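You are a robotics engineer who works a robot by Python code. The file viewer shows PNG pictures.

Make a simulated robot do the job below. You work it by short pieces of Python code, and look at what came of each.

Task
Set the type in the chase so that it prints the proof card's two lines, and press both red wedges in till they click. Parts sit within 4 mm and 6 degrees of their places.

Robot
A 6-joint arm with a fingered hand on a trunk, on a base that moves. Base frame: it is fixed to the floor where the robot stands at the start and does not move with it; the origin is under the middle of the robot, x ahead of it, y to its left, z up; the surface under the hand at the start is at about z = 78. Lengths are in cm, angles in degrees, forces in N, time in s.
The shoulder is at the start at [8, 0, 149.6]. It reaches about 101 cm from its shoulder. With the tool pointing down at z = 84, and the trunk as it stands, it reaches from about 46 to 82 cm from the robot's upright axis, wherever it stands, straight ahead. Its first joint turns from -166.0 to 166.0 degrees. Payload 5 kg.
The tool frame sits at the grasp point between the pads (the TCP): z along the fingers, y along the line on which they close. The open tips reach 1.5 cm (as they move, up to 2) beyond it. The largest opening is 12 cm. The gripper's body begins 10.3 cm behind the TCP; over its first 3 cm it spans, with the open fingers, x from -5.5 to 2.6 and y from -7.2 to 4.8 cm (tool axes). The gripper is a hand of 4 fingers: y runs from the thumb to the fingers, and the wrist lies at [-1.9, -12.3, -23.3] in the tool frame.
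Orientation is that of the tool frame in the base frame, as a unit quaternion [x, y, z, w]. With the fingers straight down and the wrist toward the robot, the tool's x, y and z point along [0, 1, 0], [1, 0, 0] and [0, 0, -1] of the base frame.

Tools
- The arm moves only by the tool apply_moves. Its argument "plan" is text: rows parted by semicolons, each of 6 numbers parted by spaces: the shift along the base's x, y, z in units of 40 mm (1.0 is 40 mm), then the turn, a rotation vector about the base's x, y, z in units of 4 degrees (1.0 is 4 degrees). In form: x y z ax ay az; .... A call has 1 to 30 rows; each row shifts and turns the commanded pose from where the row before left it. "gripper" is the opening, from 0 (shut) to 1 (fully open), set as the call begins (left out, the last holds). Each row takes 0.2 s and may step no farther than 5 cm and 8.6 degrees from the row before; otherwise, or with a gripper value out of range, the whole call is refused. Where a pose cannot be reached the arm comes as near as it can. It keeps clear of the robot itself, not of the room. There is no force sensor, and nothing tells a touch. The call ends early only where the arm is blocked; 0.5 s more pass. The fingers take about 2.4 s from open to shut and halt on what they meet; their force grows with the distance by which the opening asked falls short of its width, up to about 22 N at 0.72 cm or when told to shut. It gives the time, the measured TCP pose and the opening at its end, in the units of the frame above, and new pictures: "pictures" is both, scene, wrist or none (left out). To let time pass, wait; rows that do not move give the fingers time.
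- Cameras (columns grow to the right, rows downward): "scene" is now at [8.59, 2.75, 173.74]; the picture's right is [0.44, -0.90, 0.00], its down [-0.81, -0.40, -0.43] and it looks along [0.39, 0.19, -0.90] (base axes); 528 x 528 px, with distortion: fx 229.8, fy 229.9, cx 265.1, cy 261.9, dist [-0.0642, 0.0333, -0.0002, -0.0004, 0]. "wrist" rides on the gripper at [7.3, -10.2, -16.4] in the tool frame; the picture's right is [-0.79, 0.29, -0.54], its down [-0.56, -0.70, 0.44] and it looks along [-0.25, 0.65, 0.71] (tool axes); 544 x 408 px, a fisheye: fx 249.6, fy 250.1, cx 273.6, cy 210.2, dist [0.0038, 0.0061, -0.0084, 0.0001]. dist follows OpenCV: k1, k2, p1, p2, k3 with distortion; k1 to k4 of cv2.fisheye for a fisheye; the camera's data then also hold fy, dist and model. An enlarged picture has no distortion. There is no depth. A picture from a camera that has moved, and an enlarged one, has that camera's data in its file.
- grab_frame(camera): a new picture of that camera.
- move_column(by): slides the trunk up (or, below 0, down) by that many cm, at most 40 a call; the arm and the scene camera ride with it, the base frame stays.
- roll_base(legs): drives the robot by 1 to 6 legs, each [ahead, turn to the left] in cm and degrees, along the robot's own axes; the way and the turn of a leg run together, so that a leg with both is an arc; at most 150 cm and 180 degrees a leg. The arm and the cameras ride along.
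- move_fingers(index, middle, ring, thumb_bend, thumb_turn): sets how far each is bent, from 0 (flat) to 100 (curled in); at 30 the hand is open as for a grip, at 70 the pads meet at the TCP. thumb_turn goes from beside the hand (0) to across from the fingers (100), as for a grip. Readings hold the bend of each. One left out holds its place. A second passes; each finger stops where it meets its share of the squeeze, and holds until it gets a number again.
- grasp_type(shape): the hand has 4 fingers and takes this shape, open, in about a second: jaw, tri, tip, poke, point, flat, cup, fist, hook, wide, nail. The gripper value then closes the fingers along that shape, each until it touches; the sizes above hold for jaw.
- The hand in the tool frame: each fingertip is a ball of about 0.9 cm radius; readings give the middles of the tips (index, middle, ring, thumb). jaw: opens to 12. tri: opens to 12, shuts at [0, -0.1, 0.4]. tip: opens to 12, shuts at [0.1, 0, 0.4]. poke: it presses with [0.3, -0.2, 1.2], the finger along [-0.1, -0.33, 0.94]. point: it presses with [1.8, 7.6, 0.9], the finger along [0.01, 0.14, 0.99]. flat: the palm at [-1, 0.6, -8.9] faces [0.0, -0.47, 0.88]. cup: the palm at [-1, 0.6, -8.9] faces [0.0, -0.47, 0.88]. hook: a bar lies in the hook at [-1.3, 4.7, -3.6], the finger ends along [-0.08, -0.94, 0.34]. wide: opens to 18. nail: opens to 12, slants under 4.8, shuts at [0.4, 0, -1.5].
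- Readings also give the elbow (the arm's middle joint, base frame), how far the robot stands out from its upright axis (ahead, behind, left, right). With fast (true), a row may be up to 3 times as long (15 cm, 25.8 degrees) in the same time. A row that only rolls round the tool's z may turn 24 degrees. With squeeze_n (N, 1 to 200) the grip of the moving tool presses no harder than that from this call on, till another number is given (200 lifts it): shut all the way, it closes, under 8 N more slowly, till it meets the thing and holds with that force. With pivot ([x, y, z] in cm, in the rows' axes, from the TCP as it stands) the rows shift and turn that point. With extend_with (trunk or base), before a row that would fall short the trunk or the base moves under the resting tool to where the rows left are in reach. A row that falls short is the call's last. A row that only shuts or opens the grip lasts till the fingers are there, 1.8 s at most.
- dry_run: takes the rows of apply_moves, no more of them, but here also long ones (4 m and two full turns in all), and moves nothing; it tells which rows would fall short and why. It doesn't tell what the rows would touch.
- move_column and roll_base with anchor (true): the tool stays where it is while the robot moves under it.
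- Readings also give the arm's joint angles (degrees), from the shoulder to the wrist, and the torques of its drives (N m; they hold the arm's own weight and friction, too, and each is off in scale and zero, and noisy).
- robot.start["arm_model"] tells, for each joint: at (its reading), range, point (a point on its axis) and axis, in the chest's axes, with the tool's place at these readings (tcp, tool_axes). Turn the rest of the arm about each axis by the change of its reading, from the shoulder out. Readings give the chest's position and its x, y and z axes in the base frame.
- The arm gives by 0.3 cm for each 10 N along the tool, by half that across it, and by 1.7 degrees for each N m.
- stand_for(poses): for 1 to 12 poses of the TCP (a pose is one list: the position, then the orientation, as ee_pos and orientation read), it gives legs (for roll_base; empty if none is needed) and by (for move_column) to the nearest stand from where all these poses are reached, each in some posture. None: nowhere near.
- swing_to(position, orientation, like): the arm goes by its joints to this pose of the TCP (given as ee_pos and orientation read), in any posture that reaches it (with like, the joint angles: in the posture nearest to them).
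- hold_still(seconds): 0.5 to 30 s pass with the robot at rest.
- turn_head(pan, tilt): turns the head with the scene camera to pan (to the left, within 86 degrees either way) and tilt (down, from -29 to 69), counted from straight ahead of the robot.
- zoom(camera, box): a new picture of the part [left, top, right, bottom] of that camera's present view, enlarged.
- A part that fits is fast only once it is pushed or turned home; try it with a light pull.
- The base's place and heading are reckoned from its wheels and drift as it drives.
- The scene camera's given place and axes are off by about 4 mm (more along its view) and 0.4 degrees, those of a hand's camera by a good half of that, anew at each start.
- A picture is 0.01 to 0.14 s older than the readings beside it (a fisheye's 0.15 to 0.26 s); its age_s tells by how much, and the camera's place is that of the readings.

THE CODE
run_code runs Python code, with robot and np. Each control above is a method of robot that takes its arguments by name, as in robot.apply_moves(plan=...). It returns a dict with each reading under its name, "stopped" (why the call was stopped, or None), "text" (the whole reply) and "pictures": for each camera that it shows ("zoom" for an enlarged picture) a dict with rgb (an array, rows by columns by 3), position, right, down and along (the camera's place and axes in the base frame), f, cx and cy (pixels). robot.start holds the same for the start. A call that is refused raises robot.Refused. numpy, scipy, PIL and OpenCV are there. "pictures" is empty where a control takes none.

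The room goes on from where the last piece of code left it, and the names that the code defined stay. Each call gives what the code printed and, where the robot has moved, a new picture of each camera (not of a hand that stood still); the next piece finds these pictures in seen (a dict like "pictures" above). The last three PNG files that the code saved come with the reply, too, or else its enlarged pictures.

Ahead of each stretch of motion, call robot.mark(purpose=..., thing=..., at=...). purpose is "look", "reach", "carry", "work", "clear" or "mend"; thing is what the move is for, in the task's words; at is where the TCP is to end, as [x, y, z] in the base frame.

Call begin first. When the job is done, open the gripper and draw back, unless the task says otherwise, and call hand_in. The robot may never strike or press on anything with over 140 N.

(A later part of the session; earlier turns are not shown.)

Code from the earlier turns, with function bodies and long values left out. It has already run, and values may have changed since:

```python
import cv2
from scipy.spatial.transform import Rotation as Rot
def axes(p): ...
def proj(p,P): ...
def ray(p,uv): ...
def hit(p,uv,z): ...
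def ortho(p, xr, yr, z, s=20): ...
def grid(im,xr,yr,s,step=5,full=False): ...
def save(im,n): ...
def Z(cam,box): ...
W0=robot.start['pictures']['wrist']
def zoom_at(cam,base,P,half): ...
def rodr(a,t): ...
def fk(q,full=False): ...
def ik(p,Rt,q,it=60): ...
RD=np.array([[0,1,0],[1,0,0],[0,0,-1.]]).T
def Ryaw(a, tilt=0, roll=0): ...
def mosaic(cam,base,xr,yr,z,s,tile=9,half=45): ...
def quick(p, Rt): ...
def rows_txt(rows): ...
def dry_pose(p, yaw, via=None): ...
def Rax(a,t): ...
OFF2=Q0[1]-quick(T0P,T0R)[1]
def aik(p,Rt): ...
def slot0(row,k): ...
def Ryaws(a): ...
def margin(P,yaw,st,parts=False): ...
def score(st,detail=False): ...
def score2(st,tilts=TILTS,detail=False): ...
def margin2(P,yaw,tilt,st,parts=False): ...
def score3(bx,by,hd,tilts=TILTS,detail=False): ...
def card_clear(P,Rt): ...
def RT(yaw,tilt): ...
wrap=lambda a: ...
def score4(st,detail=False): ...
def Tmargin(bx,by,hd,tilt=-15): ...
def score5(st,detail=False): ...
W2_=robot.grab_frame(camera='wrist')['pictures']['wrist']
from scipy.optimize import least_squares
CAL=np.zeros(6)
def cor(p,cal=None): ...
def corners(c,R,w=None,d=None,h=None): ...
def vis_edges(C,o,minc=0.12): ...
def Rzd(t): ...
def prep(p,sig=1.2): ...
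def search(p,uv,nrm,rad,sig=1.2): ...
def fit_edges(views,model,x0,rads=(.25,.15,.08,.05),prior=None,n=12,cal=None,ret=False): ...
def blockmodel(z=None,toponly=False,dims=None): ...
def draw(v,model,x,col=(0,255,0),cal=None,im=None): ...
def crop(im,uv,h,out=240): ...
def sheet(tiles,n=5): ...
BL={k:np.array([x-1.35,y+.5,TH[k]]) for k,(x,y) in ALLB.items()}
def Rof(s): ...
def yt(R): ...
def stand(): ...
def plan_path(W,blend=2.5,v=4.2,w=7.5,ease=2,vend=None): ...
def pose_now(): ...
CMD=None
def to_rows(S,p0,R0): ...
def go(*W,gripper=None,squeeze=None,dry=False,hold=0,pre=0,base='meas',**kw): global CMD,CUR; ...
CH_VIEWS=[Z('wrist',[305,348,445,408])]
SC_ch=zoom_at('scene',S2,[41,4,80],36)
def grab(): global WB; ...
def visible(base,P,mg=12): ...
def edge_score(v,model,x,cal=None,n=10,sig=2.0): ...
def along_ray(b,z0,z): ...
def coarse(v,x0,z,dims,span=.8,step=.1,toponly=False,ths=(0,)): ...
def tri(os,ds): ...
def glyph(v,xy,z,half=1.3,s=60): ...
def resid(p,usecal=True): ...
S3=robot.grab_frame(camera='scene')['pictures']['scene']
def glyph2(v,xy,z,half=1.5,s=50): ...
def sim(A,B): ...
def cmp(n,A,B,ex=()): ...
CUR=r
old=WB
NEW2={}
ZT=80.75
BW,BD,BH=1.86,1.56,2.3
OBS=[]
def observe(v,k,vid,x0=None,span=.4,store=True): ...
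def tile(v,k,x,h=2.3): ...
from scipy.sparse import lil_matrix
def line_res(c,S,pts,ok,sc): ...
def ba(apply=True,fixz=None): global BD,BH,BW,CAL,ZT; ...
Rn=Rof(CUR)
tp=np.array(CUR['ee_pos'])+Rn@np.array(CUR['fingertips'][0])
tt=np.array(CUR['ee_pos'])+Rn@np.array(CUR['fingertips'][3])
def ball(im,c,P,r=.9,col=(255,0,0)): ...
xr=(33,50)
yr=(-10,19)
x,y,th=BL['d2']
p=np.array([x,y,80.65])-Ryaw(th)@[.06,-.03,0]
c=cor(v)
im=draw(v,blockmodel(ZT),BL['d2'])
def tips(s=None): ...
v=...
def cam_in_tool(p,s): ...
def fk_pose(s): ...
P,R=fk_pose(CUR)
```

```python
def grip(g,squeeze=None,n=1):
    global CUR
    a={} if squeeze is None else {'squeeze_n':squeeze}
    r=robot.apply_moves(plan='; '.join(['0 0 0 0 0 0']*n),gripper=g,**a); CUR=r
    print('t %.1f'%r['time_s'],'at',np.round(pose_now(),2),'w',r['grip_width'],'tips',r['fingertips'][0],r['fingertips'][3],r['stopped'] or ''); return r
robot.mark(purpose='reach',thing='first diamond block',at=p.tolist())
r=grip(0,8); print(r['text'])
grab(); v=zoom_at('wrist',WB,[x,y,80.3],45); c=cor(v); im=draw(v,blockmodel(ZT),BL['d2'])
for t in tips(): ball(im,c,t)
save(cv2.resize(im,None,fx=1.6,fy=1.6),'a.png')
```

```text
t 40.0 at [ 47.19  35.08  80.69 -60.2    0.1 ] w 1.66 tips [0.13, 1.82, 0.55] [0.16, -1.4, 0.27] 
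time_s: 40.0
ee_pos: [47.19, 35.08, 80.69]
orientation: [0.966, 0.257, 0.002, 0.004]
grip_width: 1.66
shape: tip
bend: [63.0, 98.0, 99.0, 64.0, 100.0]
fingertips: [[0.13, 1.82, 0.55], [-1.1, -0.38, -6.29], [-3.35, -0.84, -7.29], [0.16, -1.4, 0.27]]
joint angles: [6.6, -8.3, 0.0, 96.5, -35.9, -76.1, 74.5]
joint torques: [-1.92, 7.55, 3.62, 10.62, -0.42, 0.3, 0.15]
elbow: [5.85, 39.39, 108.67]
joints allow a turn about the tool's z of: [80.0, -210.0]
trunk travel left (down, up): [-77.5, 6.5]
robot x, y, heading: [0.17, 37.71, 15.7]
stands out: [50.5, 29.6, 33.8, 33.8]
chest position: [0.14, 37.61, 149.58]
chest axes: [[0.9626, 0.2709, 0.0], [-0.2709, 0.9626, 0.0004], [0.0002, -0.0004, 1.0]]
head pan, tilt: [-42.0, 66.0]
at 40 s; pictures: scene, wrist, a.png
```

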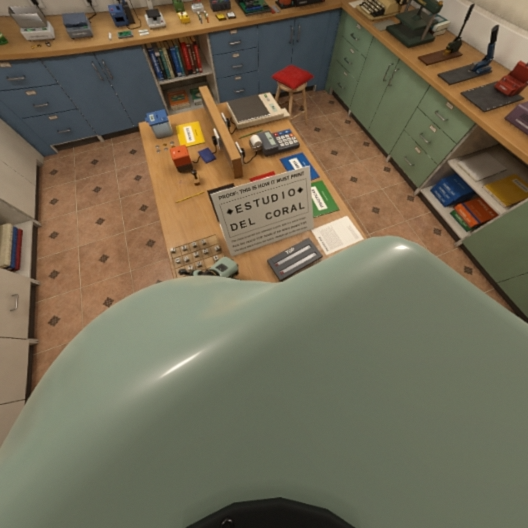

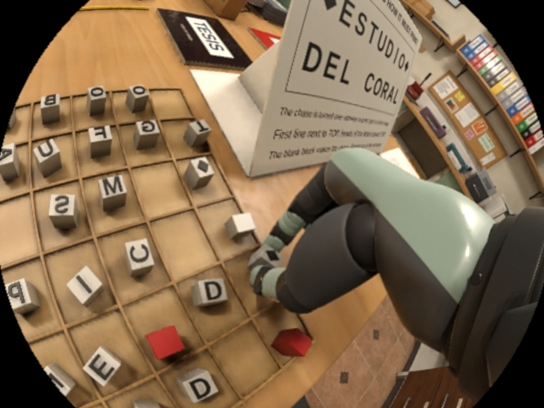

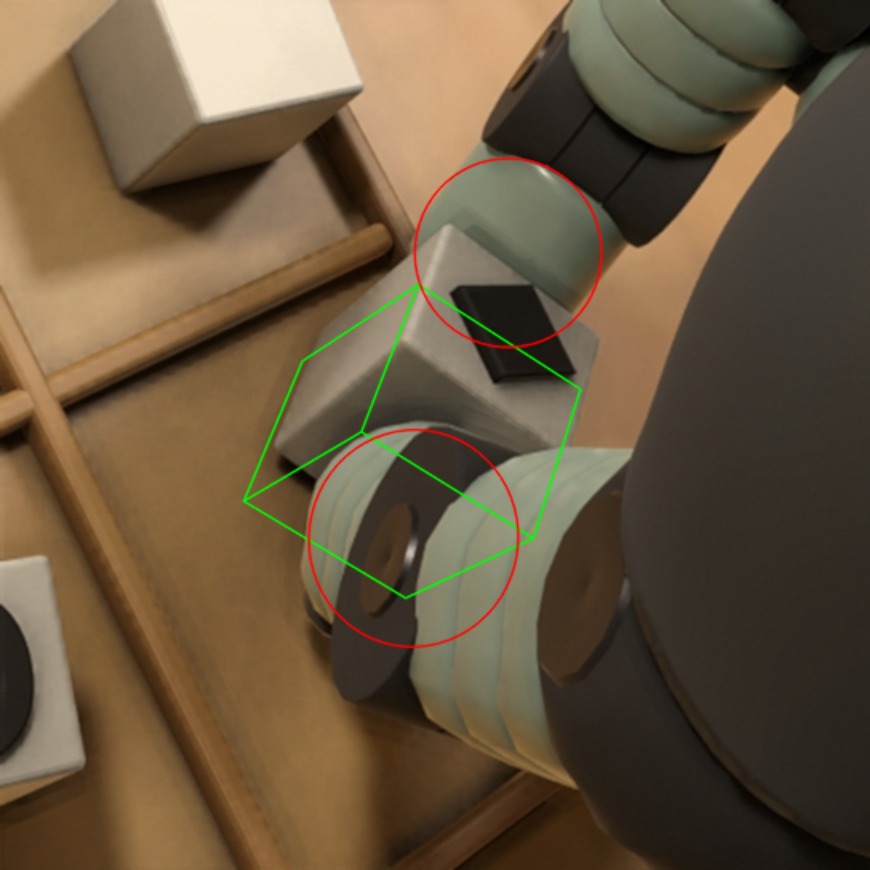

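```python
R_CT=Rot.from_rotvec(np.radians([-34.82,48.10,140.58])).as_matrix(); P_CT=np.array([7.22,-10.235,-16.48])
def tool_from_cam(v):
    A=axes(v).T; u,_,vt=np.linalg.svd(A); R=(u@vt)@R_CT.T; return np.array(v['position'])-R@P_CT,R
# thumb outline in normalised camera coordinates, relative to the thumb tip's projection
def ncoord(v,uv): return (np.asarray(uv,float)-[v['cx'],v['cy']])/v['f']
def thumb_n(v,s=None):
    P,R=tool_from_cam(v); return ncoord(v,proj(cor(v),P+R@np.array((s or CUR)['fingertips'][3])))
poly=np.array([[300,560],[312,490],[350,440],[400,418],[460,425],[520,450],[570,443],[625,448],[640,350],[700,230],[790,140],[1400,140],[1400,1200],[700,1200],[560,790],[350,705],[305,620]])/1.6
THUMB=ncoord(v,poly)-thumb_n(v)
def thumb_mask(v,grow=5):
    m=np.zeros(v['rgb'].shape[:2],np.uint8); pp=(THUMB+thumb_n(v))*v['f']+[v['cx'],v['cy']]; cv2.fillPoly(m,[np.round(pp).astype(np.int32)],1)
    return cv2.dilate(m,np.ones((2*grow+1,2*grow+1),np.uint8))>0
_search=search
def search(p,uv,nrm,rad,sig=1.2):
    q,ok,st=_search(p,uv,nrm,rad,sig)
    if '_mask' in p:
        for w in (uv,q):
            i=np.clip(np.round(w).astype(int),0,543); ok=ok&~p['_mask'][i[:,1],i[:,0]]
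    return q,ok,st
def model6(R0,dims=None):
    def m(x,c,sel):
        C=corners(x[:3],Rot.from_rotvec(np.radians(x[3:6])).as_matrix()@R0,*(dims or (None,)*3))
        if sel is None: sel=vis_edges(C,c['position'])
        return C[np.array(sel)],sel
    return m
def fit_pts(v,R0,x0,pts,dims=None):
    c=cor(v)
    def res(x):
        C=corners(x[:3],Rot.from_rotvec(np.radians(x[3:6])).as_matrix()@R0,*(dims or (None,)*3))
        return np.concatenate([proj(c,C[i])-uv for i,uv in pts.items()])
    s=least_squares(res,x0); return s.x,np.round(s.fun,1)
v['_mask']=thumb_mask(v); R0=Rzd(-60.05)
x6,e=fit_pts(v,R0,[*BL['d2'][:2],ZT,0,0,0],{0:np.array([447,222])/1.6,1:np.array([601,333])/1.6,3:np.array([400,346])/1.6,7:np.array([274,447])/1.6}); print(np.round(x6,2),e)
x6,q=fit_edges([v],model6(R0),x6,rads=(.12,.08,.05),n=20); print(np.round(x6,2),q)
def inhand(v,x6,R0):
    P,R=tool_from_cam(v); Rb=Rot.from_rotvec(np.radians(x6[3:6])).as_matrix()@R0
    return R.T@(x6[:3]-P),R.T@Rb
pb,Rb=inhand(v,x6,R0); print('in tool',np.round(pb,2),np.round(np.degrees(Rot.from_matrix(Rb@RD).as_rotvec()),1),np.round(Rb,2))
im=draw(v,model6(R0),x6); im[v['_mask']]=im[v['_mask']]//2+60; save(cv2.resize(im,None,fx=1.6,fy=1.6),'a.png')
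```

```text
[47.56 34.43 80.49  6.85  4.6  -3.28] [ 0.4  0.5  0.  -0.4 -0.2 -0.1 -0.3  0. ]
[47.59 34.64 80.76  8.97  6.08 -3.46] (np.float64(0.9637681159420289), 138)
in tool [ 0.24  0.42 -0.14] [11.3 -1.   3.3] [[-0.06  1.    0.01]
 [ 0.98  0.06  0.2 ]
 [ 0.2   0.02 -0.98]]
at 40 s; pictures: a.png
```

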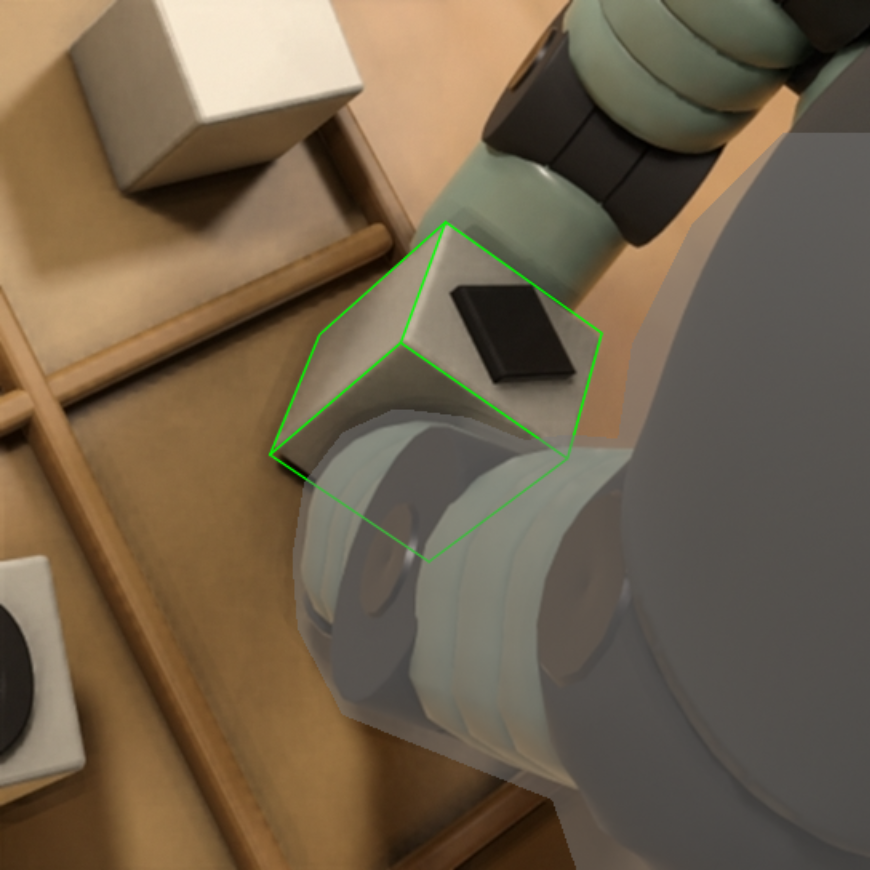

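```python
def R3(a): # (N,3) yaw,tilt,roll
    a=np.asarray(a,float).reshape(-1,3); return Ryaws(a[:,0])@Rot.from_euler('YX',a[:,1:],degrees=True).as_matrix()
def ytr(R,near=None):
    # R = Rz(yaw) RD Ry(tilt) Rx(roll)
    e=Rot.from_matrix(RD.T@R).as_euler('ZYX',degrees=True); y=-e[0]
    if near is not None: y=near+wrap(y-near)
    return np.array([y,e[1],e[2]])
assert np.allclose(ytr(R3([40,10,5])[0]),[40,10,5])
def margin3(S,parts=False):
    bx,by,hd,cz=stand(); Rb=Rzd(-hd); S=np.asarray(S,float).reshape(-1,6)
    q,dm=aik((S[:,:3]-[bx,by,cz])@Rb.T,Rb@R3(S[:,3:]))
    ex=8+np.cos(np.radians(q[:,0]))*40.9*np.sin(np.radians(q[:,1]-OFF2))
    ms=np.stack([115-np.abs(q[:,4]),172-np.abs(q[:,5]),dm*4,(ex-1.0)*4,164-np.abs(q[:,3]),np.abs(q[:,4])-12],1)
    return (ms,q) if parts else ms.min(1)
def plan_path(W,blend=2.5,v=4.2,w=7.5,ease=2):
    W=np.array(W,float); pts=[W[0]]
    for i in range(1,len(W)-1):
        a,b,c=W[i-1],W[i],W[i+1]; la=max(np.linalg.norm((b-a)[:3]),1e-6); lc=max(np.linalg.norm((c-b)[:3]),1e-6)
        bl=blend[i-1] if np.ndim(blend) else (blend,blend)
        p0=b+(a-b)*min(bl[0]/la,.5 if i>1 else 1); p2=b+(c-b)*min(bl[1]/lc,.5 if i<len(W)-2 else 1)
        for t in np.linspace(0,1,12): pts.append((1-t)**2*p0+2*t*(1-t)*b+t*t*p2)
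    pts.append(W[-1]); pts=np.array(pts); d=np.diff(pts,axis=0)
    L=np.r_[0,np.cumsum(np.maximum(np.linalg.norm(d[:,:3],axis=1)/v,np.linalg.norm(d[:,3:],axis=1)/w)+1e-9)]
    n=1
    while True:
        k=np.arange(n)+.5; sp=np.minimum(1,np.minimum(k+.3,n-k+.3)/(ease+.3)) if ease else np.ones(n)
        if sp.sum()>=L[-1]: break
        n+=1
    s=np.cumsum(sp)/sp.sum()*L[-1]
    return np.stack([np.interp(s,L,pts[:,j]) for j in range(W.shape[1])],1)
def pose_now(): return np.r_[CUR['ee_pos'],ytr(Rof(CUR),CMD[3] if CMD is not None else None)]
def go(*W,gripper=None,squeeze=None,dry=False,hold=0,pre=0,**kw):
    global CUR,CMD
    S=plan_path([CMD]+[list(w) for w in W],**kw); Rs=R3(S[:,3:])
    m=margin3(S); cl=card_clear(S[:,:3],Rs)
    rows=[[0]*6]*pre; p,R=CMD[:3],R3(CMD[3:])[0]
    for s,R2 in zip(S,Rs):
        rows.append([*((s[:3]-p)/4),*(np.degrees(Rot.from_matrix(R2@R.T).as_rotvec())/4)]); p,R=s[:3],R2
    rows+=[[0]*6]*hold
    if dry:
        print('rows',len(rows),'margin %.0f card %.1f'%(m.min(),cl.min()),robot.dry_run(plan=rows_txt(rows[:30]))['text'].split('\n')[0]); return S
    assert len(rows)<=30,len(rows)
    assert m.min()>1 and cl.min()>0.3,(m.min(),cl.min())
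    a={}
    if gripper is not None: a['gripper']=gripper
    if squeeze is not None: a['squeeze_n']=squeeze
    r=robot.apply_moves(plan=rows_txt(rows),**a); CUR=r; CMD=S[-1].copy()
    e=pose_now()-CMD
    print('t %.1f rows %d margin %.0f card %.1f'%(r['time_s'],len(rows),m.min(),cl.min()),'at',np.round(pose_now(),2),'err',np.round(e,2),'w',r['grip_width'],'tips',r['fingertips'][0],r['fingertips'][3],'STOPPED '+str(r['stopped']) if r['stopped'] else '')
    return r
CMD=np.array([47.17,35.07,80.62,-60.1,0,0])
PSI=3.9; CH0=np.array([44.0,-5.6]); ZC=79.6
def tool_for(pb,Rb,top,th,near=0):
    R=Rzd(th)@Rb.T; return np.r_[np.array(top)-R@pb,ytr(R,near)]
H=tool_for(pb,Rb,[43.93,-4.5,83.4],PSI); print(np.round(H,2))
up=CMD+[0,0,4.0,0,0,0]
S=go(up,H+[0,3,1.2,0,0,0],H,blend=[(2.5,4),(4,1.5)],dry=True)
robot.mark(purpose='carry',thing='first diamond block',at=H[:3].tolist())
r=go(up,H+[0,3,1.2,0,0,0],H,blend=[(2.5,4),(4,1.5)],hold=2)
grab(); v=zoom_at('wrist',WB,H[:3]-[0,0,1.5],50); save(cv2.resize(v['rgb'],None,fx=1.6,fy=1.6),'a.png')
```

```text
[ 43.58  -4.78  83.18   7.27   0.66 -11.31]
rows 13 margin 6 card 7.0 every row is in reach
t 43.7 rows 15 margin 6 card 7.0 at [ 43.39  -4.75  83.16   7.3    0.49 -11.49] err [-0.19  0.03 -0.02  0.03 -0.18 -0.18] w 1.38 tips [0.24, 1.62, 0.51] [0.12, -1.61, 0.35]
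at 44 s; pictures: scene, wrist, a.png
```

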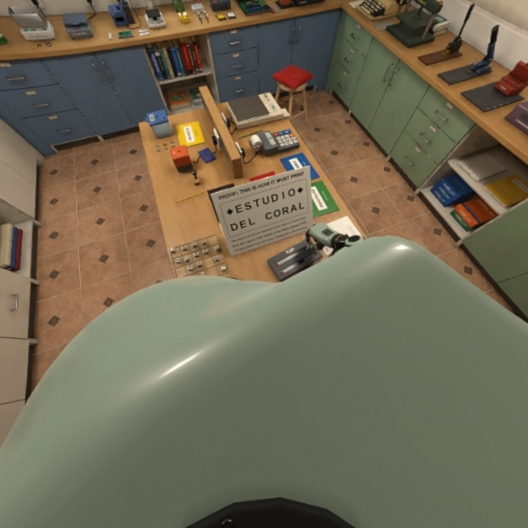

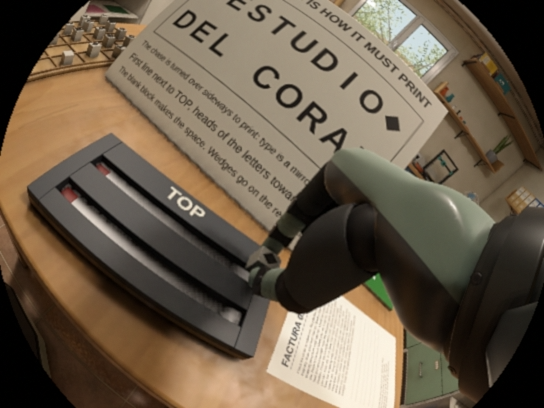

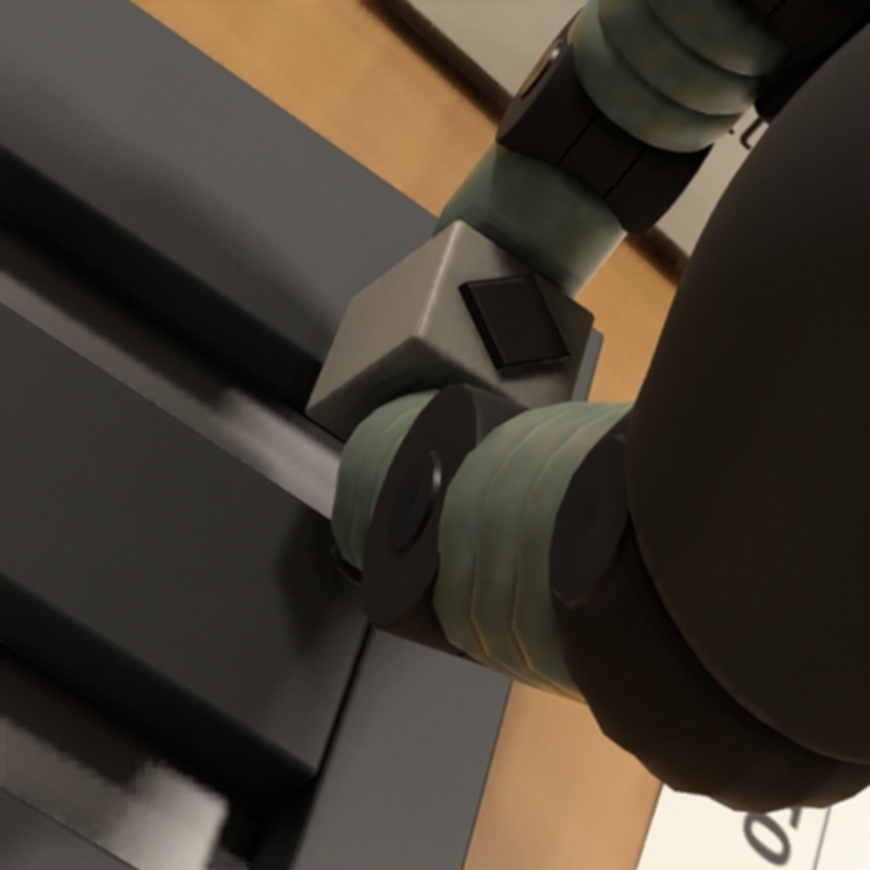

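```python
HV=[zoom_at('wrist',WB,P,h) for P,h in (([41.5,11,79.5],55),([42,5,79.5],55),([43,-1,79.5],55),([39,-3,79.5],55),([38,3,79.5],55))]
xr=(33,50);yr=(-10,19)
out=np.zeros((17*40,29*40,3),np.uint8)
for v_ in HV:
    o=ortho(cor(v_),xr,yr,79.6,40); m=(o.sum(2)>0)&(out.sum(2)==0); m=cv2.erode((o.sum(2)>0).astype(np.uint8),np.ones((5,5)))>0; m&=out.sum(2)==0; out[m]=o[m]
gam=lambda im:(255*(im/255.)**.65).astype(np.uint8)
save(np.vstack([grid(gam(out),xr,yr,40),grid(ortho(cor(CH_VIEWS[0]),xr,yr,79.6,40),xr,yr,40)]),'b.png')
```

```text
at 44 s; pictures: b.png
```

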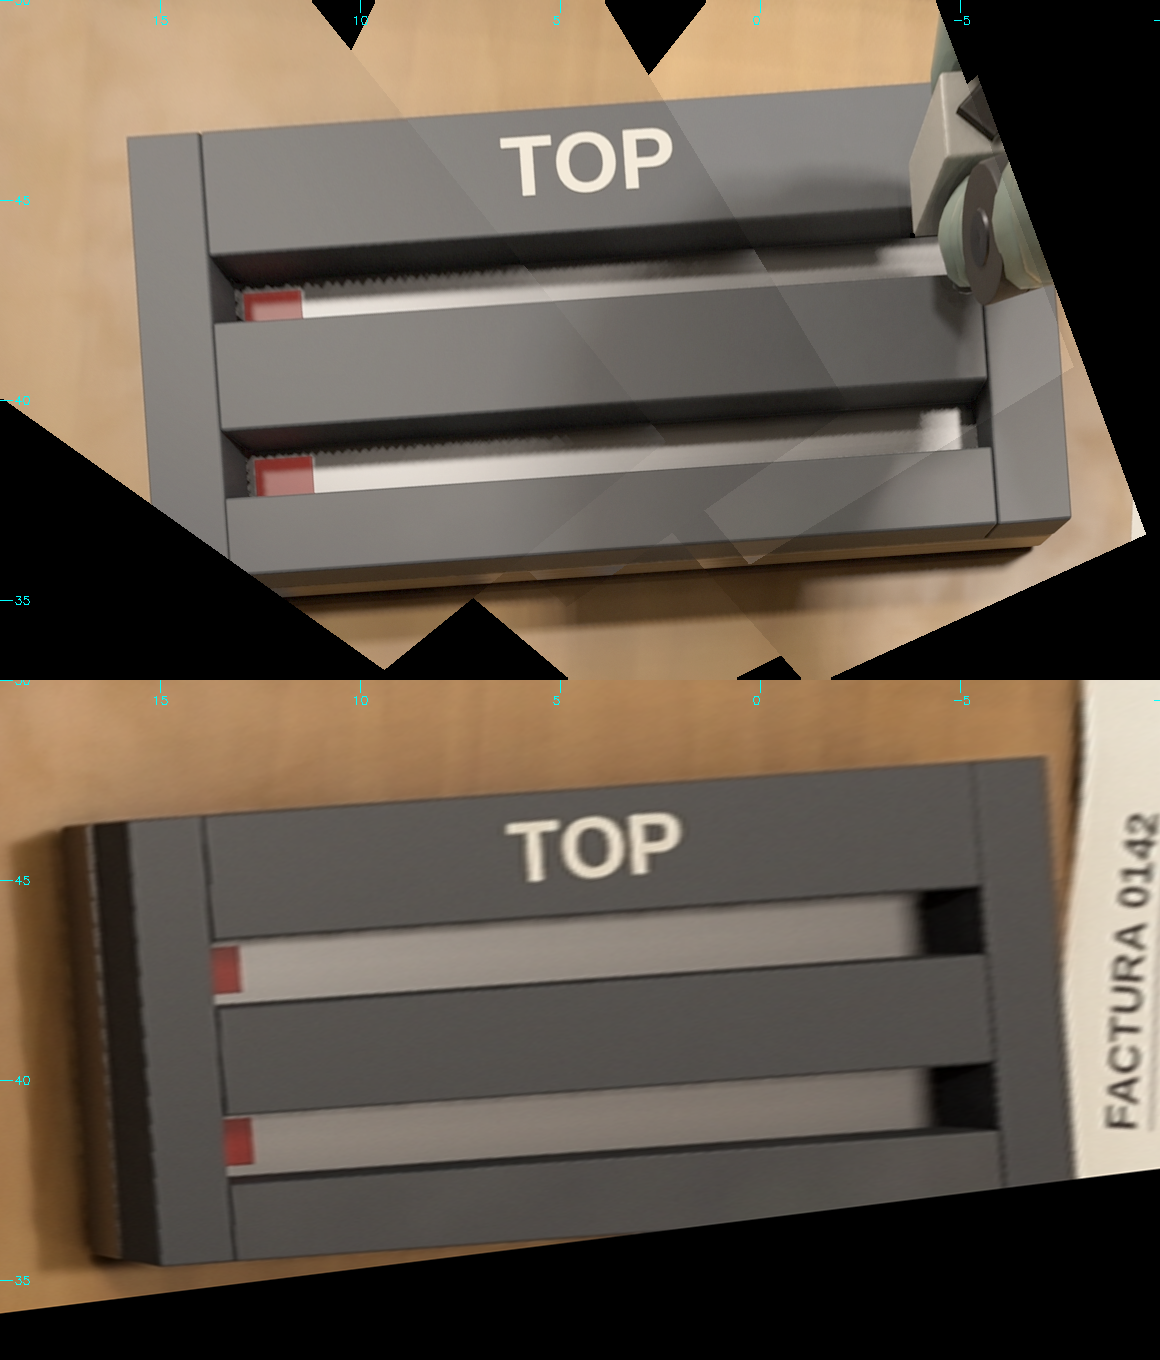

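```python
def chase_pt(x,u,a,dz=0):
    s,c=np.sin(np.radians(x[2])),np.cos(np.radians(x[2])); return np.array([x[0]+a*c-u*s,x[1]+a*s+u*c,x[3]+dz])
def chase_segs(x):
    W,P,L,E,A1,A2=x[4:10]; S=[]; us=np.linspace(0,L,5)
    for a in (W/2,-W/2,-P+W/2,-P-W/2,A1,-A2):
        for i in range(4): S.append([chase_pt(x,us[i],a),chase_pt(x,us[i+1],a)])
    for u in (0,L):
        for a0,a1 in ((A1,W/2),(-W/2,-P+W/2),(-P-W/2,-A2),(W/2,-W/2),(-P+W/2,-P-W/2)): S.append([chase_pt(x,u,a0),chase_pt(x,u,a1)])
    for u in (-E,L+E):
        for a0,a1 in ((A1,-P/2),(-P/2,-A2)): S.append([chase_pt(x,u,a0),chase_pt(x,u,a1)])
    return np.array(S)
def chasemodel(fixed=None,skip=()):
    def m(x,c,sel):
        S=chase_segs(x if fixed is None else np.r_[x,fixed[len(x):]])
        if sel is None:
            uv=proj(c,S.mean(1)); sel=[i for i in range(len(S)) if -60<uv[i,0]<600 and -60<uv[i,1]<600 and i not in skip and i not in (24,25,26,29,30,31)]
        return S[sel],sel
    return m
def block_mask(v,C,grow=6):
    m=np.zeros(v['rgb'].shape[:2],np.uint8); cv2.fillConvexPoly(m,cv2.convexHull(np.round(proj(cor(v),C)).astype(np.int32)),1); return cv2.dilate(m,np.ones((2*grow+1,2*grow+1),np.uint8))>0
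def hand_mask(v):
    P,R=tool_from_cam(v); ti=np.array(CUR['fingertips'][0]); pts=np.array([[sx*1.4,y,z] for sx in(-1,1) for y,z in ((-1.3,-.3),(1,2.7),(-1,2.7),(ti[1]+1.2,1.5),(ti[1]+4,-4),(ti[1],-4))])
    return thumb_mask(v)|block_mask(v,P+pts@R.T)
for v_ in HV: v_['_mask']=hand_mask(v_)
CHX=np.array([43.95,-5.52,3.9,79.6,1.72,4.38,19.3,1.85,3.9,7.1])
CHX,q=fit_edges(HV,chasemodel(),CHX,rads=(.2,.1,.06,.04),prior=lambda x:np.array([(x[3]-79.6)*10])); print(np.round(CHX,3),q)
c2,q=fit_edges([CH_VIEWS[0]],chasemodel(CHX),CHX[:4],rads=(.3,.2,.1,.06)); print('view 0',np.round(c2,3),q)
c3,q=fit_edges(HV+CH_VIEWS,chasemodel(),CHX,rads=(.25,.15,.1,.06)); print('both',np.round(c3,3),q)
save(sheet([gam(draw(v_,chasemodel(),CHX)) for v_ in HV]+[draw(CH_VIEWS[0],chasemodel(CHX),c2)],3),'b.png')
def measure_held(pb,Rb,dims=None,half=40,show='a.png',span=True):
    P,R=tool_from_cam(WB); v=zoom_at('wrist',WB,P+R@[0,0,.9],half); v['_mask']=thumb_mask(v); P,R=tool_from_cam(v)
    R0=R@Rb; x0=np.r_[P+R@pb,0,0,0]; m=model6(R0,dims); best=None
    ti,tt=np.array(CUR['fingertips'][0]),np.array(CUR['fingertips'][3]); mid=P+R@((ti+tt)/2); k=0 if abs(Rb[1,0])>.7 else 1
    def prior(x):
        Rw=Rot.from_rotvec(np.radians(x[3:6])).as_matrix()@R0; return np.array([((x[:3]-mid)@Rw[:,k])*.15])
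    starts=[(0,0,0,0)]+([(dy,dx,rx,ry) for dy in(-.2,0,.2) for dx in (-.15,.15) for rx in (-6,0,6) for ry in (0,)] if span else [])
    for dy,dx,rx,ry in starts:
        xs=x0+np.r_[R@[dx,dy,0],R@[rx,ry,0]]
        try: x,q=fit_edges([v],m,xs,rads=(.2,.12,.07,.045),n=16,prior=prior)
        except Exception as e: continue
        sc=q[0]*q[1]
        if best is None or sc>best[0]: best=(sc,x,q)
        if best[2][0]>.9 and best[2][1]>95: break
    _,x,q=best; pb2,Rb2=inhand(v,x,R0)
    if show: save(cv2.resize(gam(draw(v,m,x)),None,fx=1.3,fy=1.3),show)
    Rw=Rot.from_rotvec(np.radians(x[3:6])).as_matrix()@R0
    print('held: in tool',np.round(pb2,2),'change',np.round(pb2-pb,2),np.round(np.degrees(Rot.from_matrix(Rb2@Rb.T).as_rotvec()),1),'q %.2f/%d'%q,'| world top',np.round(x[:3],2),'up',np.round(np.degrees(Rw[:2,2]),1),'th %.1f'%np.degrees(np.arctan2(Rw[1,0],Rw[0,0])))
    return pb2,Rb2,x[:3],Rw,v
pb2,Rb2,top,Rw,hv=measure_held(pb-[0,.2,0],Rb)
```

```text
[44.076 -5.478  3.952 79.6    1.736  4.38  19.273  1.838  3.954  7.13 ] (np.float64(0.9618320610687023), 655)
view 0 [44.054 -5.488  4.008 79.653] (np.float64(0.5977961432506887), 363)
both [44.051 -5.47   3.973 79.641  1.728  4.377 19.239  1.834  3.941  7.12 ] (np.float64(0.8167487684729065), 1015)
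held: in tool [ 0.57 -0.35 -0.93] change [ 0.33 -0.58 -0.79] [-6.5  0.9 -0.4] q 0.96/103 | world top [42.98 -4.21 83.89] up [-6.4 -1.4] th 4.2
at 44 s; pictures: b.png, a.png
```

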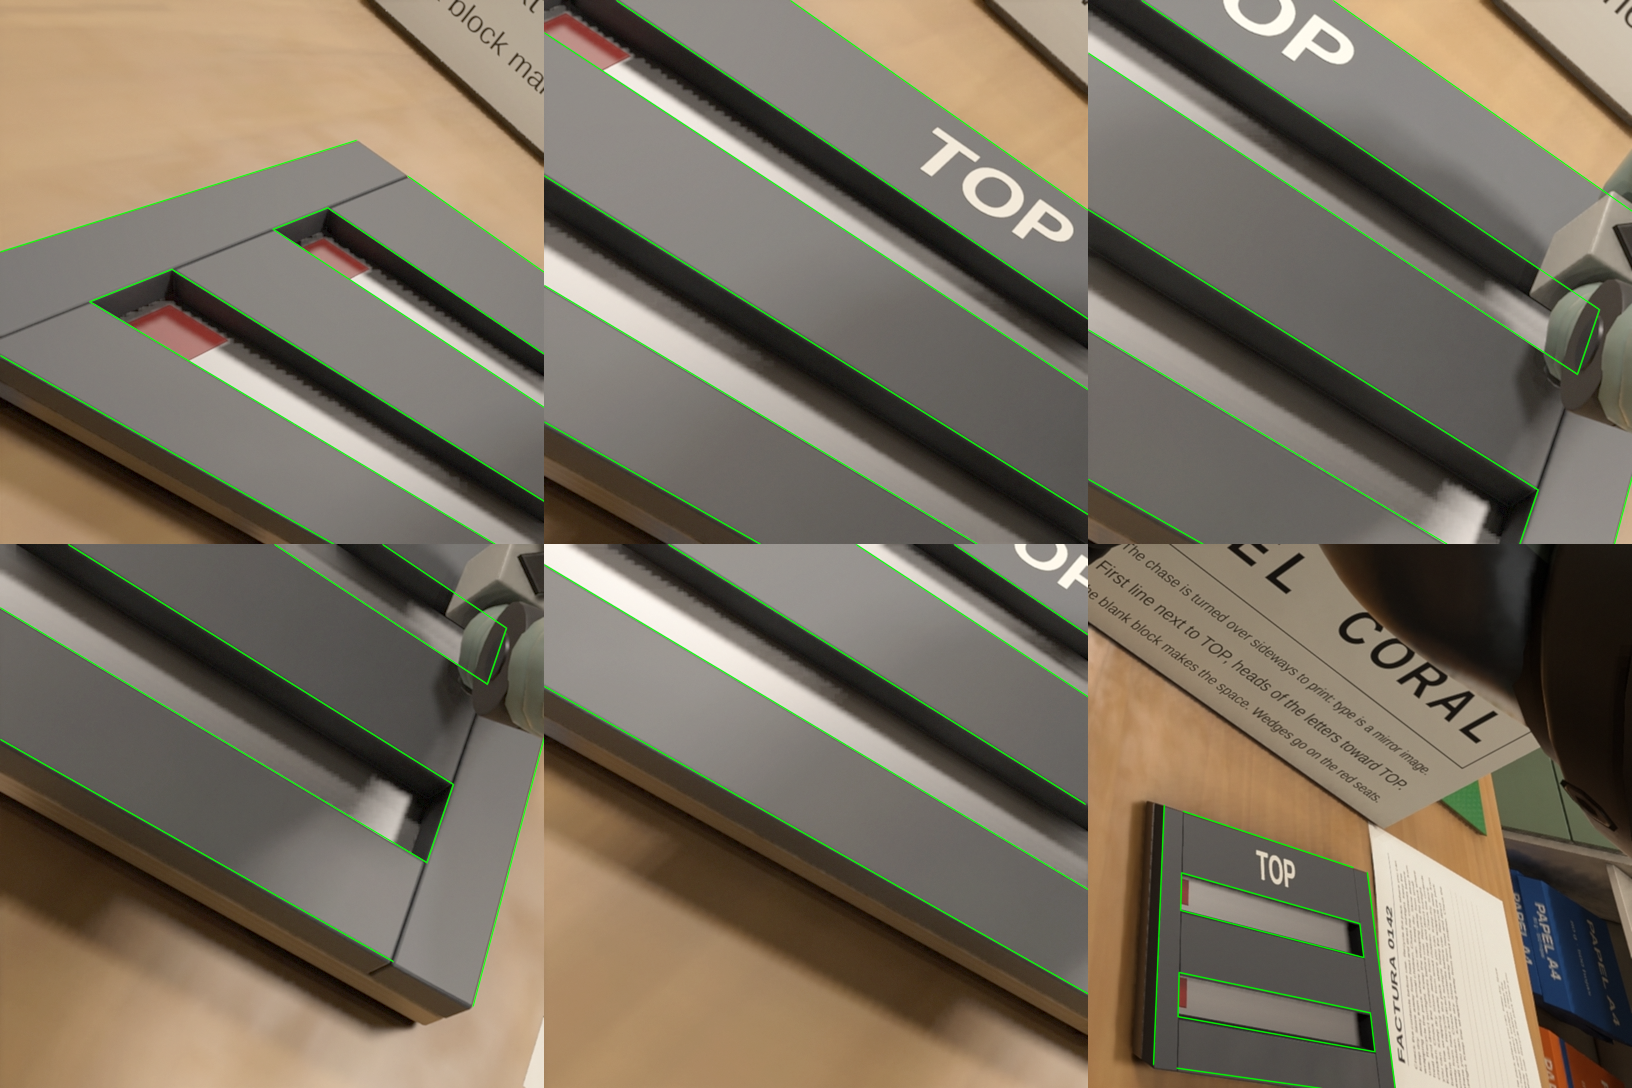

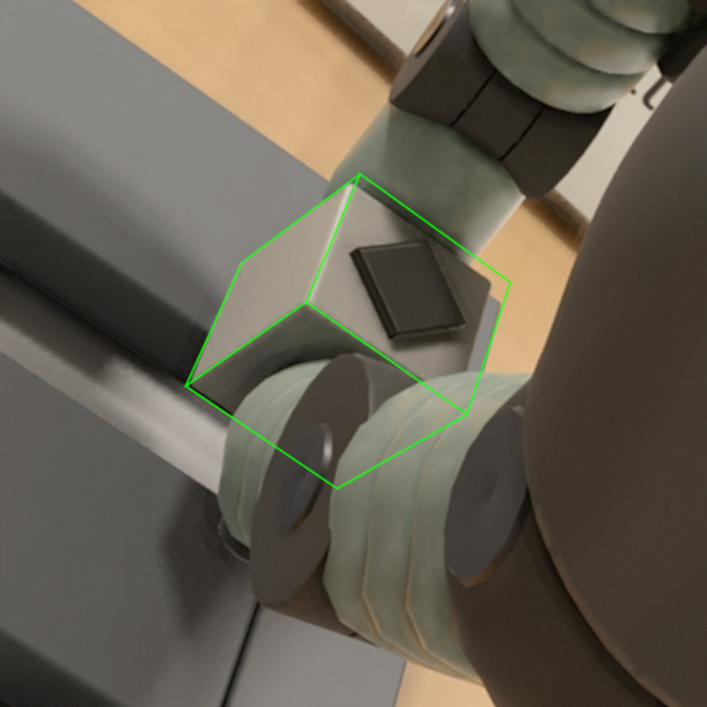

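```python
CHX=np.array([44.07,-5.48,3.96,79.62,1.733,4.378,19.26,1.836,3.95,7.125]); PSI=CHX[2]; ZC=CHX[3]
def measure_held(pb,Rb,dims=None,half=38,show='a.png',span=True,v=None):
    P,R=tool_from_cam(WB); v=v or zoom_at('wrist',WB,P+R@[0,0,.9],half); v['_mask']=thumb_mask(v); P,R=tool_from_cam(v)
    R0=R@Rb; x0=np.r_[P+R@pb,0,0,0]; m=model6(R0,dims); best=None
    ti,tt=np.array(CUR['fingertips'][0]),np.array(CUR['fingertips'][3]); mid=P+R@((ti+tt)/2); k=0 if abs(Rb[1,0])>.7 else 1
    def prior(x):
        Rw=Rot.from_rotvec(np.radians(x[3:6])).as_matrix()@R0; return np.full(40,((x[:3]-mid)@Rw[:,k])*.12)
    starts=[(0,0,0)]+([(dx,dz,rx) for rx in (0,-6,6) for dx in (0,-.2,.2) for dz in (0,-.25,.25)][1:] if span else [])
    for n_,(dx,dz,rx) in enumerate(starts):
        xs=x0+np.r_[R@[dx,0,dz],R@[rx,0,0]]; Rw=Rot.from_rotvec(np.radians(xs[3:6])).as_matrix()@R0; xs[:3]-=((xs[:3]-mid)@Rw[:,k])*Rw[:,k]
        try: x,q=fit_edges([v],m,xs,rads=(.16,.1,.06,.04),n=16,prior=prior)
        except Exception as e: continue
        Rw=Rot.from_rotvec(np.radians(x[3:6])).as_matrix()@R0; off=(x[:3]-mid)@Rw[:,k]
        sc=q[0]*q[1]-100*abs(off)
        if best is None or sc>best[0]: best=(sc,x,q,off)
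        if n_>=3 and best[2][0]>.93 and best[2][1]>135 and abs(best[3])<.1: break
    _,x,q,off=best; pb2,Rb2=inhand(v,x,R0)
    if show: save(cv2.resize(gam(draw(v,m,x)),None,fx=1.3,fy=1.3),show)
    Rw=Rot.from_rotvec(np.radians(x[3:6])).as_matrix()@R0
    print('held: in tool',np.round(pb2,2),'change',np.round(pb2-pb,2),np.round(np.degrees(Rot.from_matrix(Rb2@Rb.T).as_rotvec()),1),'q %.2f/%d'%q,'off %.2f'%off,'| world top',np.round(x[:3],2),'up',np.round(np.degrees(Rw[:2,2]),1),'th %.1f'%np.degrees(np.arctan2(Rw[1,0],Rw[0,0])))
    return pb2,Rb2,x[:3],Rw,v
pb2,Rb2,top,Rw,hv=measure_held(pb-[0,.2,0],Rb)
```

```text
held: in tool [ 0.3   0.13 -0.07] change [ 0.06 -0.09  0.08] [-4.9  1.1 -1.3] q 0.97/151 off 0.07 | world top [43.66 -4.39 83.13] up [-4.8 -1.3] th 5.1
at 44 s; pictures: a.png
```

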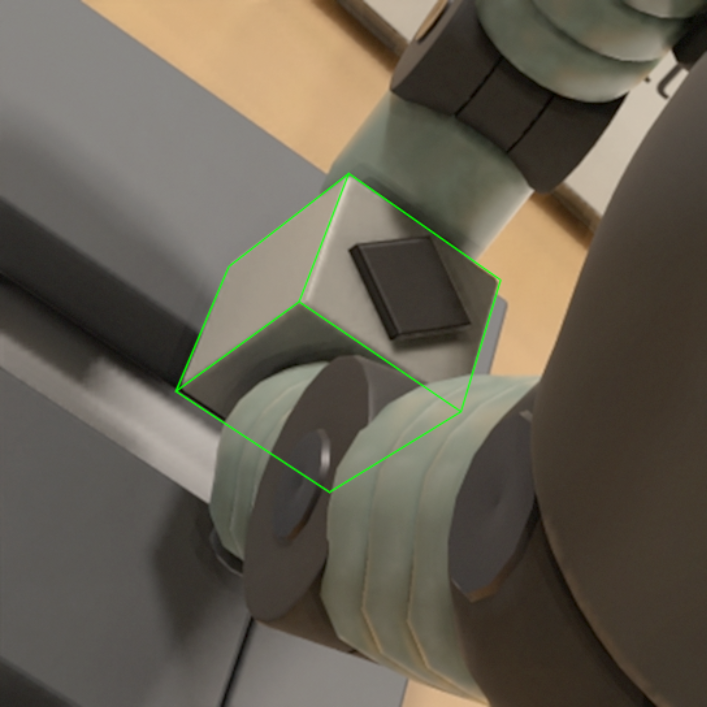

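```python
MOUNT=[cam_in_tool(WB,CUR)]
tiles=[]
for k in ['sp','d1','T','G','O2','D1','C','M','F','I','S']:
    uv=proj(WB,np.array([*BL[k][:2],80])); 
    if not visible(WB,[*BL[k][:2],80],14): print(k,'out',uv); continue
    v=zoom_at('wrist',WB,[*BL[k][:2],80],14); x_,q=observe(v,k,3,span=.3,store=False); print(k,np.round(x_-BL[k],2),np.round(q,2),v['f']); tiles.append(tile(v,k,x_,3.5))
if tiles: save(sheet(tiles,6),'a.png')
print(MOUNT)
```

```text
sp [ 0.23 -0.12  3.07] [ 0.54 84.  ] 420.7
d1 [-0.06 -0.28  0.16] [  0.62 100.  ] 1449.5
T [-0.1  -0.33  0.91] [ 0.91 66.  ] 1873.0
G [-0.1  -0.38 -0.46] [  0.74 104.  ] 1566.9
O2 [-0.18 -0.44 -0.43] [ 0.72 72.  ] 1801.9
D1 out [36.06258794 45.4177429 ]
C [ 0.05 -0.28  0.58] [  0.62 107.  ] 508.3
M [-0.07 -0.44 -0.51] [  0.52 106.  ] 477.0
F [ 0.16 -0.11 -0.17] [ 0.69 88.  ] 1339.9
I out [43.13707085 28.73144155]
S [0.25 0.04 0.85] [  0.42 105.  ] 519.2
[(array([  7.286,  -9.999, -16.348]), array([-34.9 ,  47.85, 140.8 ]))]
at 44 s; pictures: a.png
```

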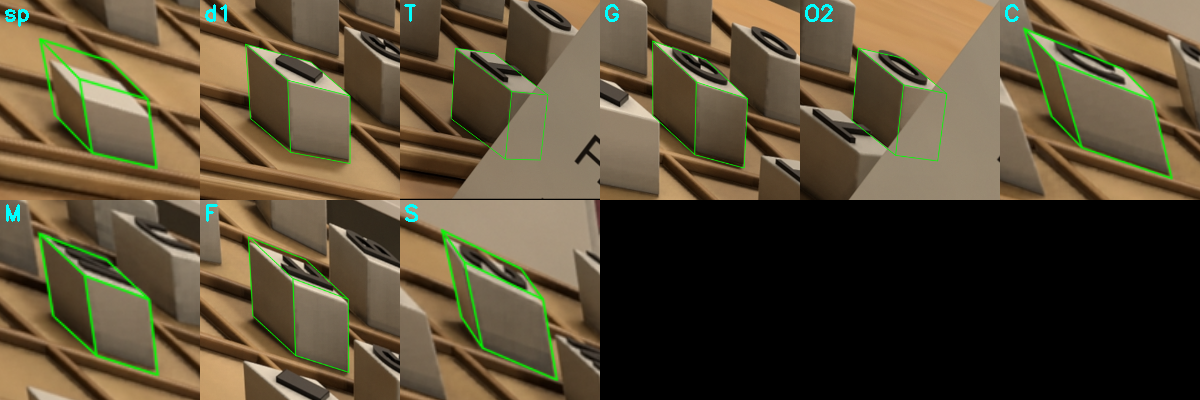

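```python
for k in ['d1','T','G','O2']:
    v=zoom_at('wrist',WB,[*BL[k][:2],80],14); observe(v,k,3,span=.4)
OBS=[o for o in OBS if o['k']!='sp' or SPO.append(o)] if (SPO:=[])==[] else OBS
CHOBS=[]
def strip(v): return {a:b for a,b in v.items() if a!='rgb' and a[0]!='_'}
def observe_chase(views,vid,store=True,x0=None,free=3):
    x0=CHX[:free] if x0 is None else x0
    x,q,obs=fit_edges(views,chasemodel(CHX),x0,rads=(.22,.12,.07,.04),ret=True)
    if store:
        for v,(sel,pts,ok,nr,sc) in zip(views,obs): CHOBS.append(dict(vid=vid,cam=strip(v),sel=sel,pts=pts,ok=ok,sc=sc))
    return x,q
print(observe_chase(HV,3),observe_chase(CH_VIEWS,0))
TIPOBS=[]
from scipy.optimize._numdiff import approx_derivative
VN={}
def ba(apply=True,moved=()):
    global CAL,ZT,BW,BD,BH,CHX,PSI,ZC
    O=[o for o in OBS if o['k'][0]!='W' and o['k']!='sp']; kk=sorted({o['k'] for o in O}); vv=sorted({o['vid'] for o in O+CHOBS})
    x0=np.r_[CAL,ZT,BW,BD,BH,CHX,np.concatenate([VN.get(v,np.zeros(6)) for v in vv]),np.concatenate([[o for o in O if o['k']==k][-1]['x'][:3] for k in kk])]; nv=20; nb=nv+6*len(vv)
    rob=lambda r:np.sign(r)*np.sqrt(np.log1p((r*1.5)**2))/1.5
    def parts(x):
        out=[]; cams={}
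        for o in O:
            j=nv+6*vv.index(o['vid']); c=cor(o['cam'],x[:6]+x[j:j+6]); bi=nb+3*kk.index(o['k']); b=x[bi:bi+3]
            C=corners([b[0],b[1],x[6]],Rzd(b[2]),*x[7:10]); out.append((.4*rob(line_res(c,C[np.array(o['sel'])],o['pts'],o['ok'],o['sc'])/.03),np.r_[0:10,j:j+6,bi:bi+3]))
        S=chase_segs(x[10:20])
        for o in CHOBS:
            j=nv+6*vv.index(o['vid']); c=cor(o['cam'],x[:6]+x[j:j+6]); out.append((.4*rob(line_res(c,S[o['sel']],o['pts'],o['ok'],o['sc'])/.03),np.r_[0:6,10:20,j:j+6]))
        for o in TIPOBS:
            c=cor(o['cam'],x[:6]); d=ray(c,o['uv'])[0]; out.append((np.cross(o['P']-c['position'],d)/.07,np.r_[0:6]))
        out.append((np.r_[x[:3]/.25,x[3:6]/.25],np.r_[0:6]))
        for j in range(nv,nb,6): out.append((x[j:j+6]/[.05,.05,.05,.08,.08,.08],np.r_[j:j+6]))
        return out
    res=lambda x:np.concatenate([p[0] for p in parts(x)])
    ps=parts(x0); sp=lil_matrix((sum(len(p[0]) for p in ps),len(x0)),dtype=int); i=0
    for r,idx in ps:
        for j in idx: sp[i:i+len(r),j]=1
        i+=len(r)
    x=x0.copy()
    for it in range(14):
        r=res(x); J=approx_derivative(res,x,method='2-point',abs_step=1e-4,sparsity=sp); H=(J.T@J).toarray(); dx=-np.linalg.solve(H+1e-6*np.eye(len(x)),J.T@r)
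        a=1.
        while a>.05 and np.sum(res(x+a*dx)**2)>r@r: a/=2
        x=x+a*dx
        if np.abs(a*dx[:14]).max()<1e-3: break
    sd=np.sqrt(np.diag(np.linalg.inv(H+1e-6*np.eye(len(x)))))
    print('cal',np.round(x[:6],3),'sd',np.round(sd[:6],2),'ZT %.2f+-%.2f'%(x[6],sd[6]),'dims',np.round(x[7:10],3),'views',len(vv))
    print('chase',np.round(x[10:20],3),'sd',np.round(sd[10:14],2),'view noise rms',np.round(np.sqrt((x[nv:nb].reshape(-1,6)**2).mean(0)),3))
    if apply:
        CAL=x[:6].copy(); ZT=x[6]; BW,BD,BH=x[7:10]; CHX=x[10:20].copy(); PSI=CHX[2]; ZC=CHX[3]
        for i,v in enumerate(vv): VN[v]=x[nv+6*i:nv+6*i+6].copy()
        for i,k in enumerate(kk):
            if k in BL: BL[k]=x[nb+3*i:][:3].copy()
ba()
print(VN)
pb2,Rb2,top,Rw,hv=measure_held(pb2,Rb2,v=hv)
print(observe_chase(HV,3,store=False,free=4))
```

```text
(array([44.06248194, -5.47567366,  3.95420251]), (np.float64(0.963302752293578), 654)) (array([44.05125815, -5.51665842,  3.99334542]), (np.float64(0.5773480662983426), 362))
cal [-0.175 -0.057 -0.03   0.182  0.086 -0.017] sd [0.15 0.13 0.17 0.07 0.08 0.09] ZT 80.62+-0.25 dims [1.872 1.575 2.22 ] views 4
chase [44.065 -5.407  4.002 79.653  1.737  4.383 19.253  1.836  3.944  7.134] sd [0.09 0.08 0.11 0.24] view noise rms [0.013 0.041 0.015 0.048 0.026 0.042]
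{0: array([ 0.01937685, -0.00155099, -0.02617662,  0.01651381,  0.01680255,  0.0136448 ]), 1: array([-0.01292381,  0.06081326,  0.00771168, -0.06865443,  0.03310128,  0.05065404]), 2: array([-0.0105455 , -0.05429228,  0.01428467,  0.00708321, -0.00537089, -0.00000532]), 3: array([-0.00289266, -0.00726482,  0.00296068,  0.06366012, -0.03571111, -0.06599722])}
held: in tool [ 0.32  0.14 -0.06] change [0.02 0.01 0.01] [-0.1  0.   0.1] q 0.97/152 off 0.08 | world top [43.66 -4.37 83.13] up [-4.9 -1.4] th 5.0
(array([44.04437599, -5.42778717,  3.91815713, 79.65008469]), (np.float64(0.963302752293578), 654))
at 44 s; pictures: a.png
```

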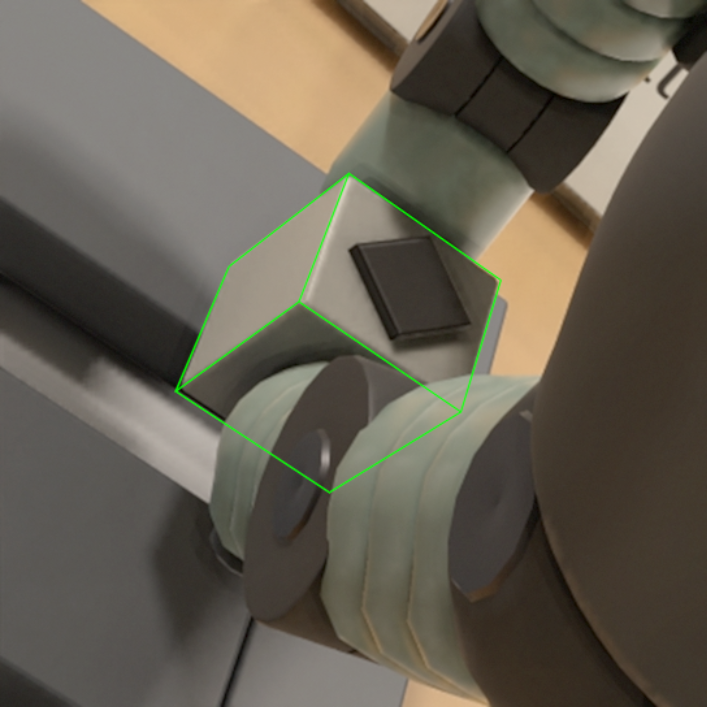

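```python
def chx_full(x): return np.r_[x,CHX[len(x):]]
def row_a(row): return 0 if row==0 else -CHX[5]
def to_chase(x,P):
    s,c=np.sin(np.radians(x[2])),np.cos(np.radians(x[2])); d=np.asarray(P)-[x[0],x[1],x[3]]; return np.stack([-d[...,0]*s+d[...,1]*c,d[...,0]*c+d[...,1]*s,d[...,2]],-1)
def target_pose(top,Rw,cx,row,u,hb,da=0,h=None):
    """tool command that brings the held block upright to u, with its foot hb above the chase's top"""
    h=h or BH; th=np.degrees(np.arctan2(Rw[1,0],Rw[0,0])); tgt=cx[2]+180*np.round((th-cx[2])/180)
    dR=Rzd(tgt)@Rw.T; Pt=chase_pt(cx,u,row_a(row)+da,hb+h); Pv,Rv=tool_from_cam(WB)
    newP=Pt+dR@(Pv-top); return np.r_[CMD[:3]+newP-Pv,ytr(dR@R3(CMD[3:])[0],CMD[3])]
cx=chx_full(observe_chase(HV,3,store=False,free=4)[0])
# red seat on the bed
for zb in (78.65,78.75): 
    o=ortho(cor(HV[0]),(36,45),(10.5,14.5),zb,100)
red=(o[...,0].astype(int)-o[...,1]>50); save(grid(o,(36,45),(10.5,14.5),100,1),'b.png')
T1=target_pose(top,Rw,cx,0,BW/2+.1,.2); print(np.round(T1,2),np.round(T1-CMD,2))
robot.mark(purpose='carry',thing='first diamond block',at=T1[:3].tolist())
r=go(T1,v=1.2,w=3,ease=1,hold=2)
def chase_views(n=3):
    P,R=tool_from_cam(WB); u=to_chase(CHX,P)[0]; vs=[]
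    for uu,a in ((u+2.5,-.5),(u+1,-4.5),(u+7,-2),(u-3,-4.5)):
        Pq=chase_pt(CHX,np.clip(uu,0,19),a)
        if visible(WB,Pq,20): v=zoom_at('wrist',WB,Pq,52); v['_mask']=hand_mask(v); vs.append(v)
    return vs
grab(); pb2,Rb2,top,Rw,hv=measure_held(pb2,Rb2); MOUNT.append(cam_in_tool(WB,CUR))
cv_=chase_views()
for v in cv_: v['_mask']|=block_mask(v,corners(top,Rw))
cx,q=observe_chase(cv_,4,free=4); cx=chx_full(cx); print(np.round(cx[:4],2),q)
print('foot corners (u,a,z)',np.round(to_chase(cx,corners(top,Rw)[4:]),2).tolist())
save(cv2.resize(gam(draw(hv,chasemodel(cx),cx,(255,255,0),im=draw(hv,model6(Rw),np.r_[top,0,0,0]))),None,fx=1.5,fy=1.5),'a.png')
```

```text
[43.88 -4.8  82.13  6.12 -0.07 -6.27] [ 0.3  -0.02 -1.04 -1.14 -0.73  5.04]
t 45.2 rows 5 margin 21 card 6.1 at [43.86 -4.62 82.    6.17 -0.03 -6.65] err [-0.02  0.18 -0.13  0.05  0.03 -0.38] w 1.3 tips [0.23, 1.53, 0.46] [0.11, -1.47, 0.3] 
held: in tool [ 0.32  0.09 -0.09] change [ 0.   -0.05 -0.03] [ 0.3  1.2 -1.2] q 1.00/143 off 0.00 | world top [43.93 -4.25 82.17] up [ 0.  -1.3] th 5.3
[44.01 -5.28  3.95 79.77] (np.float64(0.9758308157099698), 331)
foot corners (u,a,z) [[2.03, 0.76, 0.2], [0.16, 0.8, 0.16], [0.13, -0.78, 0.16], [2.0, -0.82, 0.2]]
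at 45 s; pictures: scene, wrist, b.png, a.png
```

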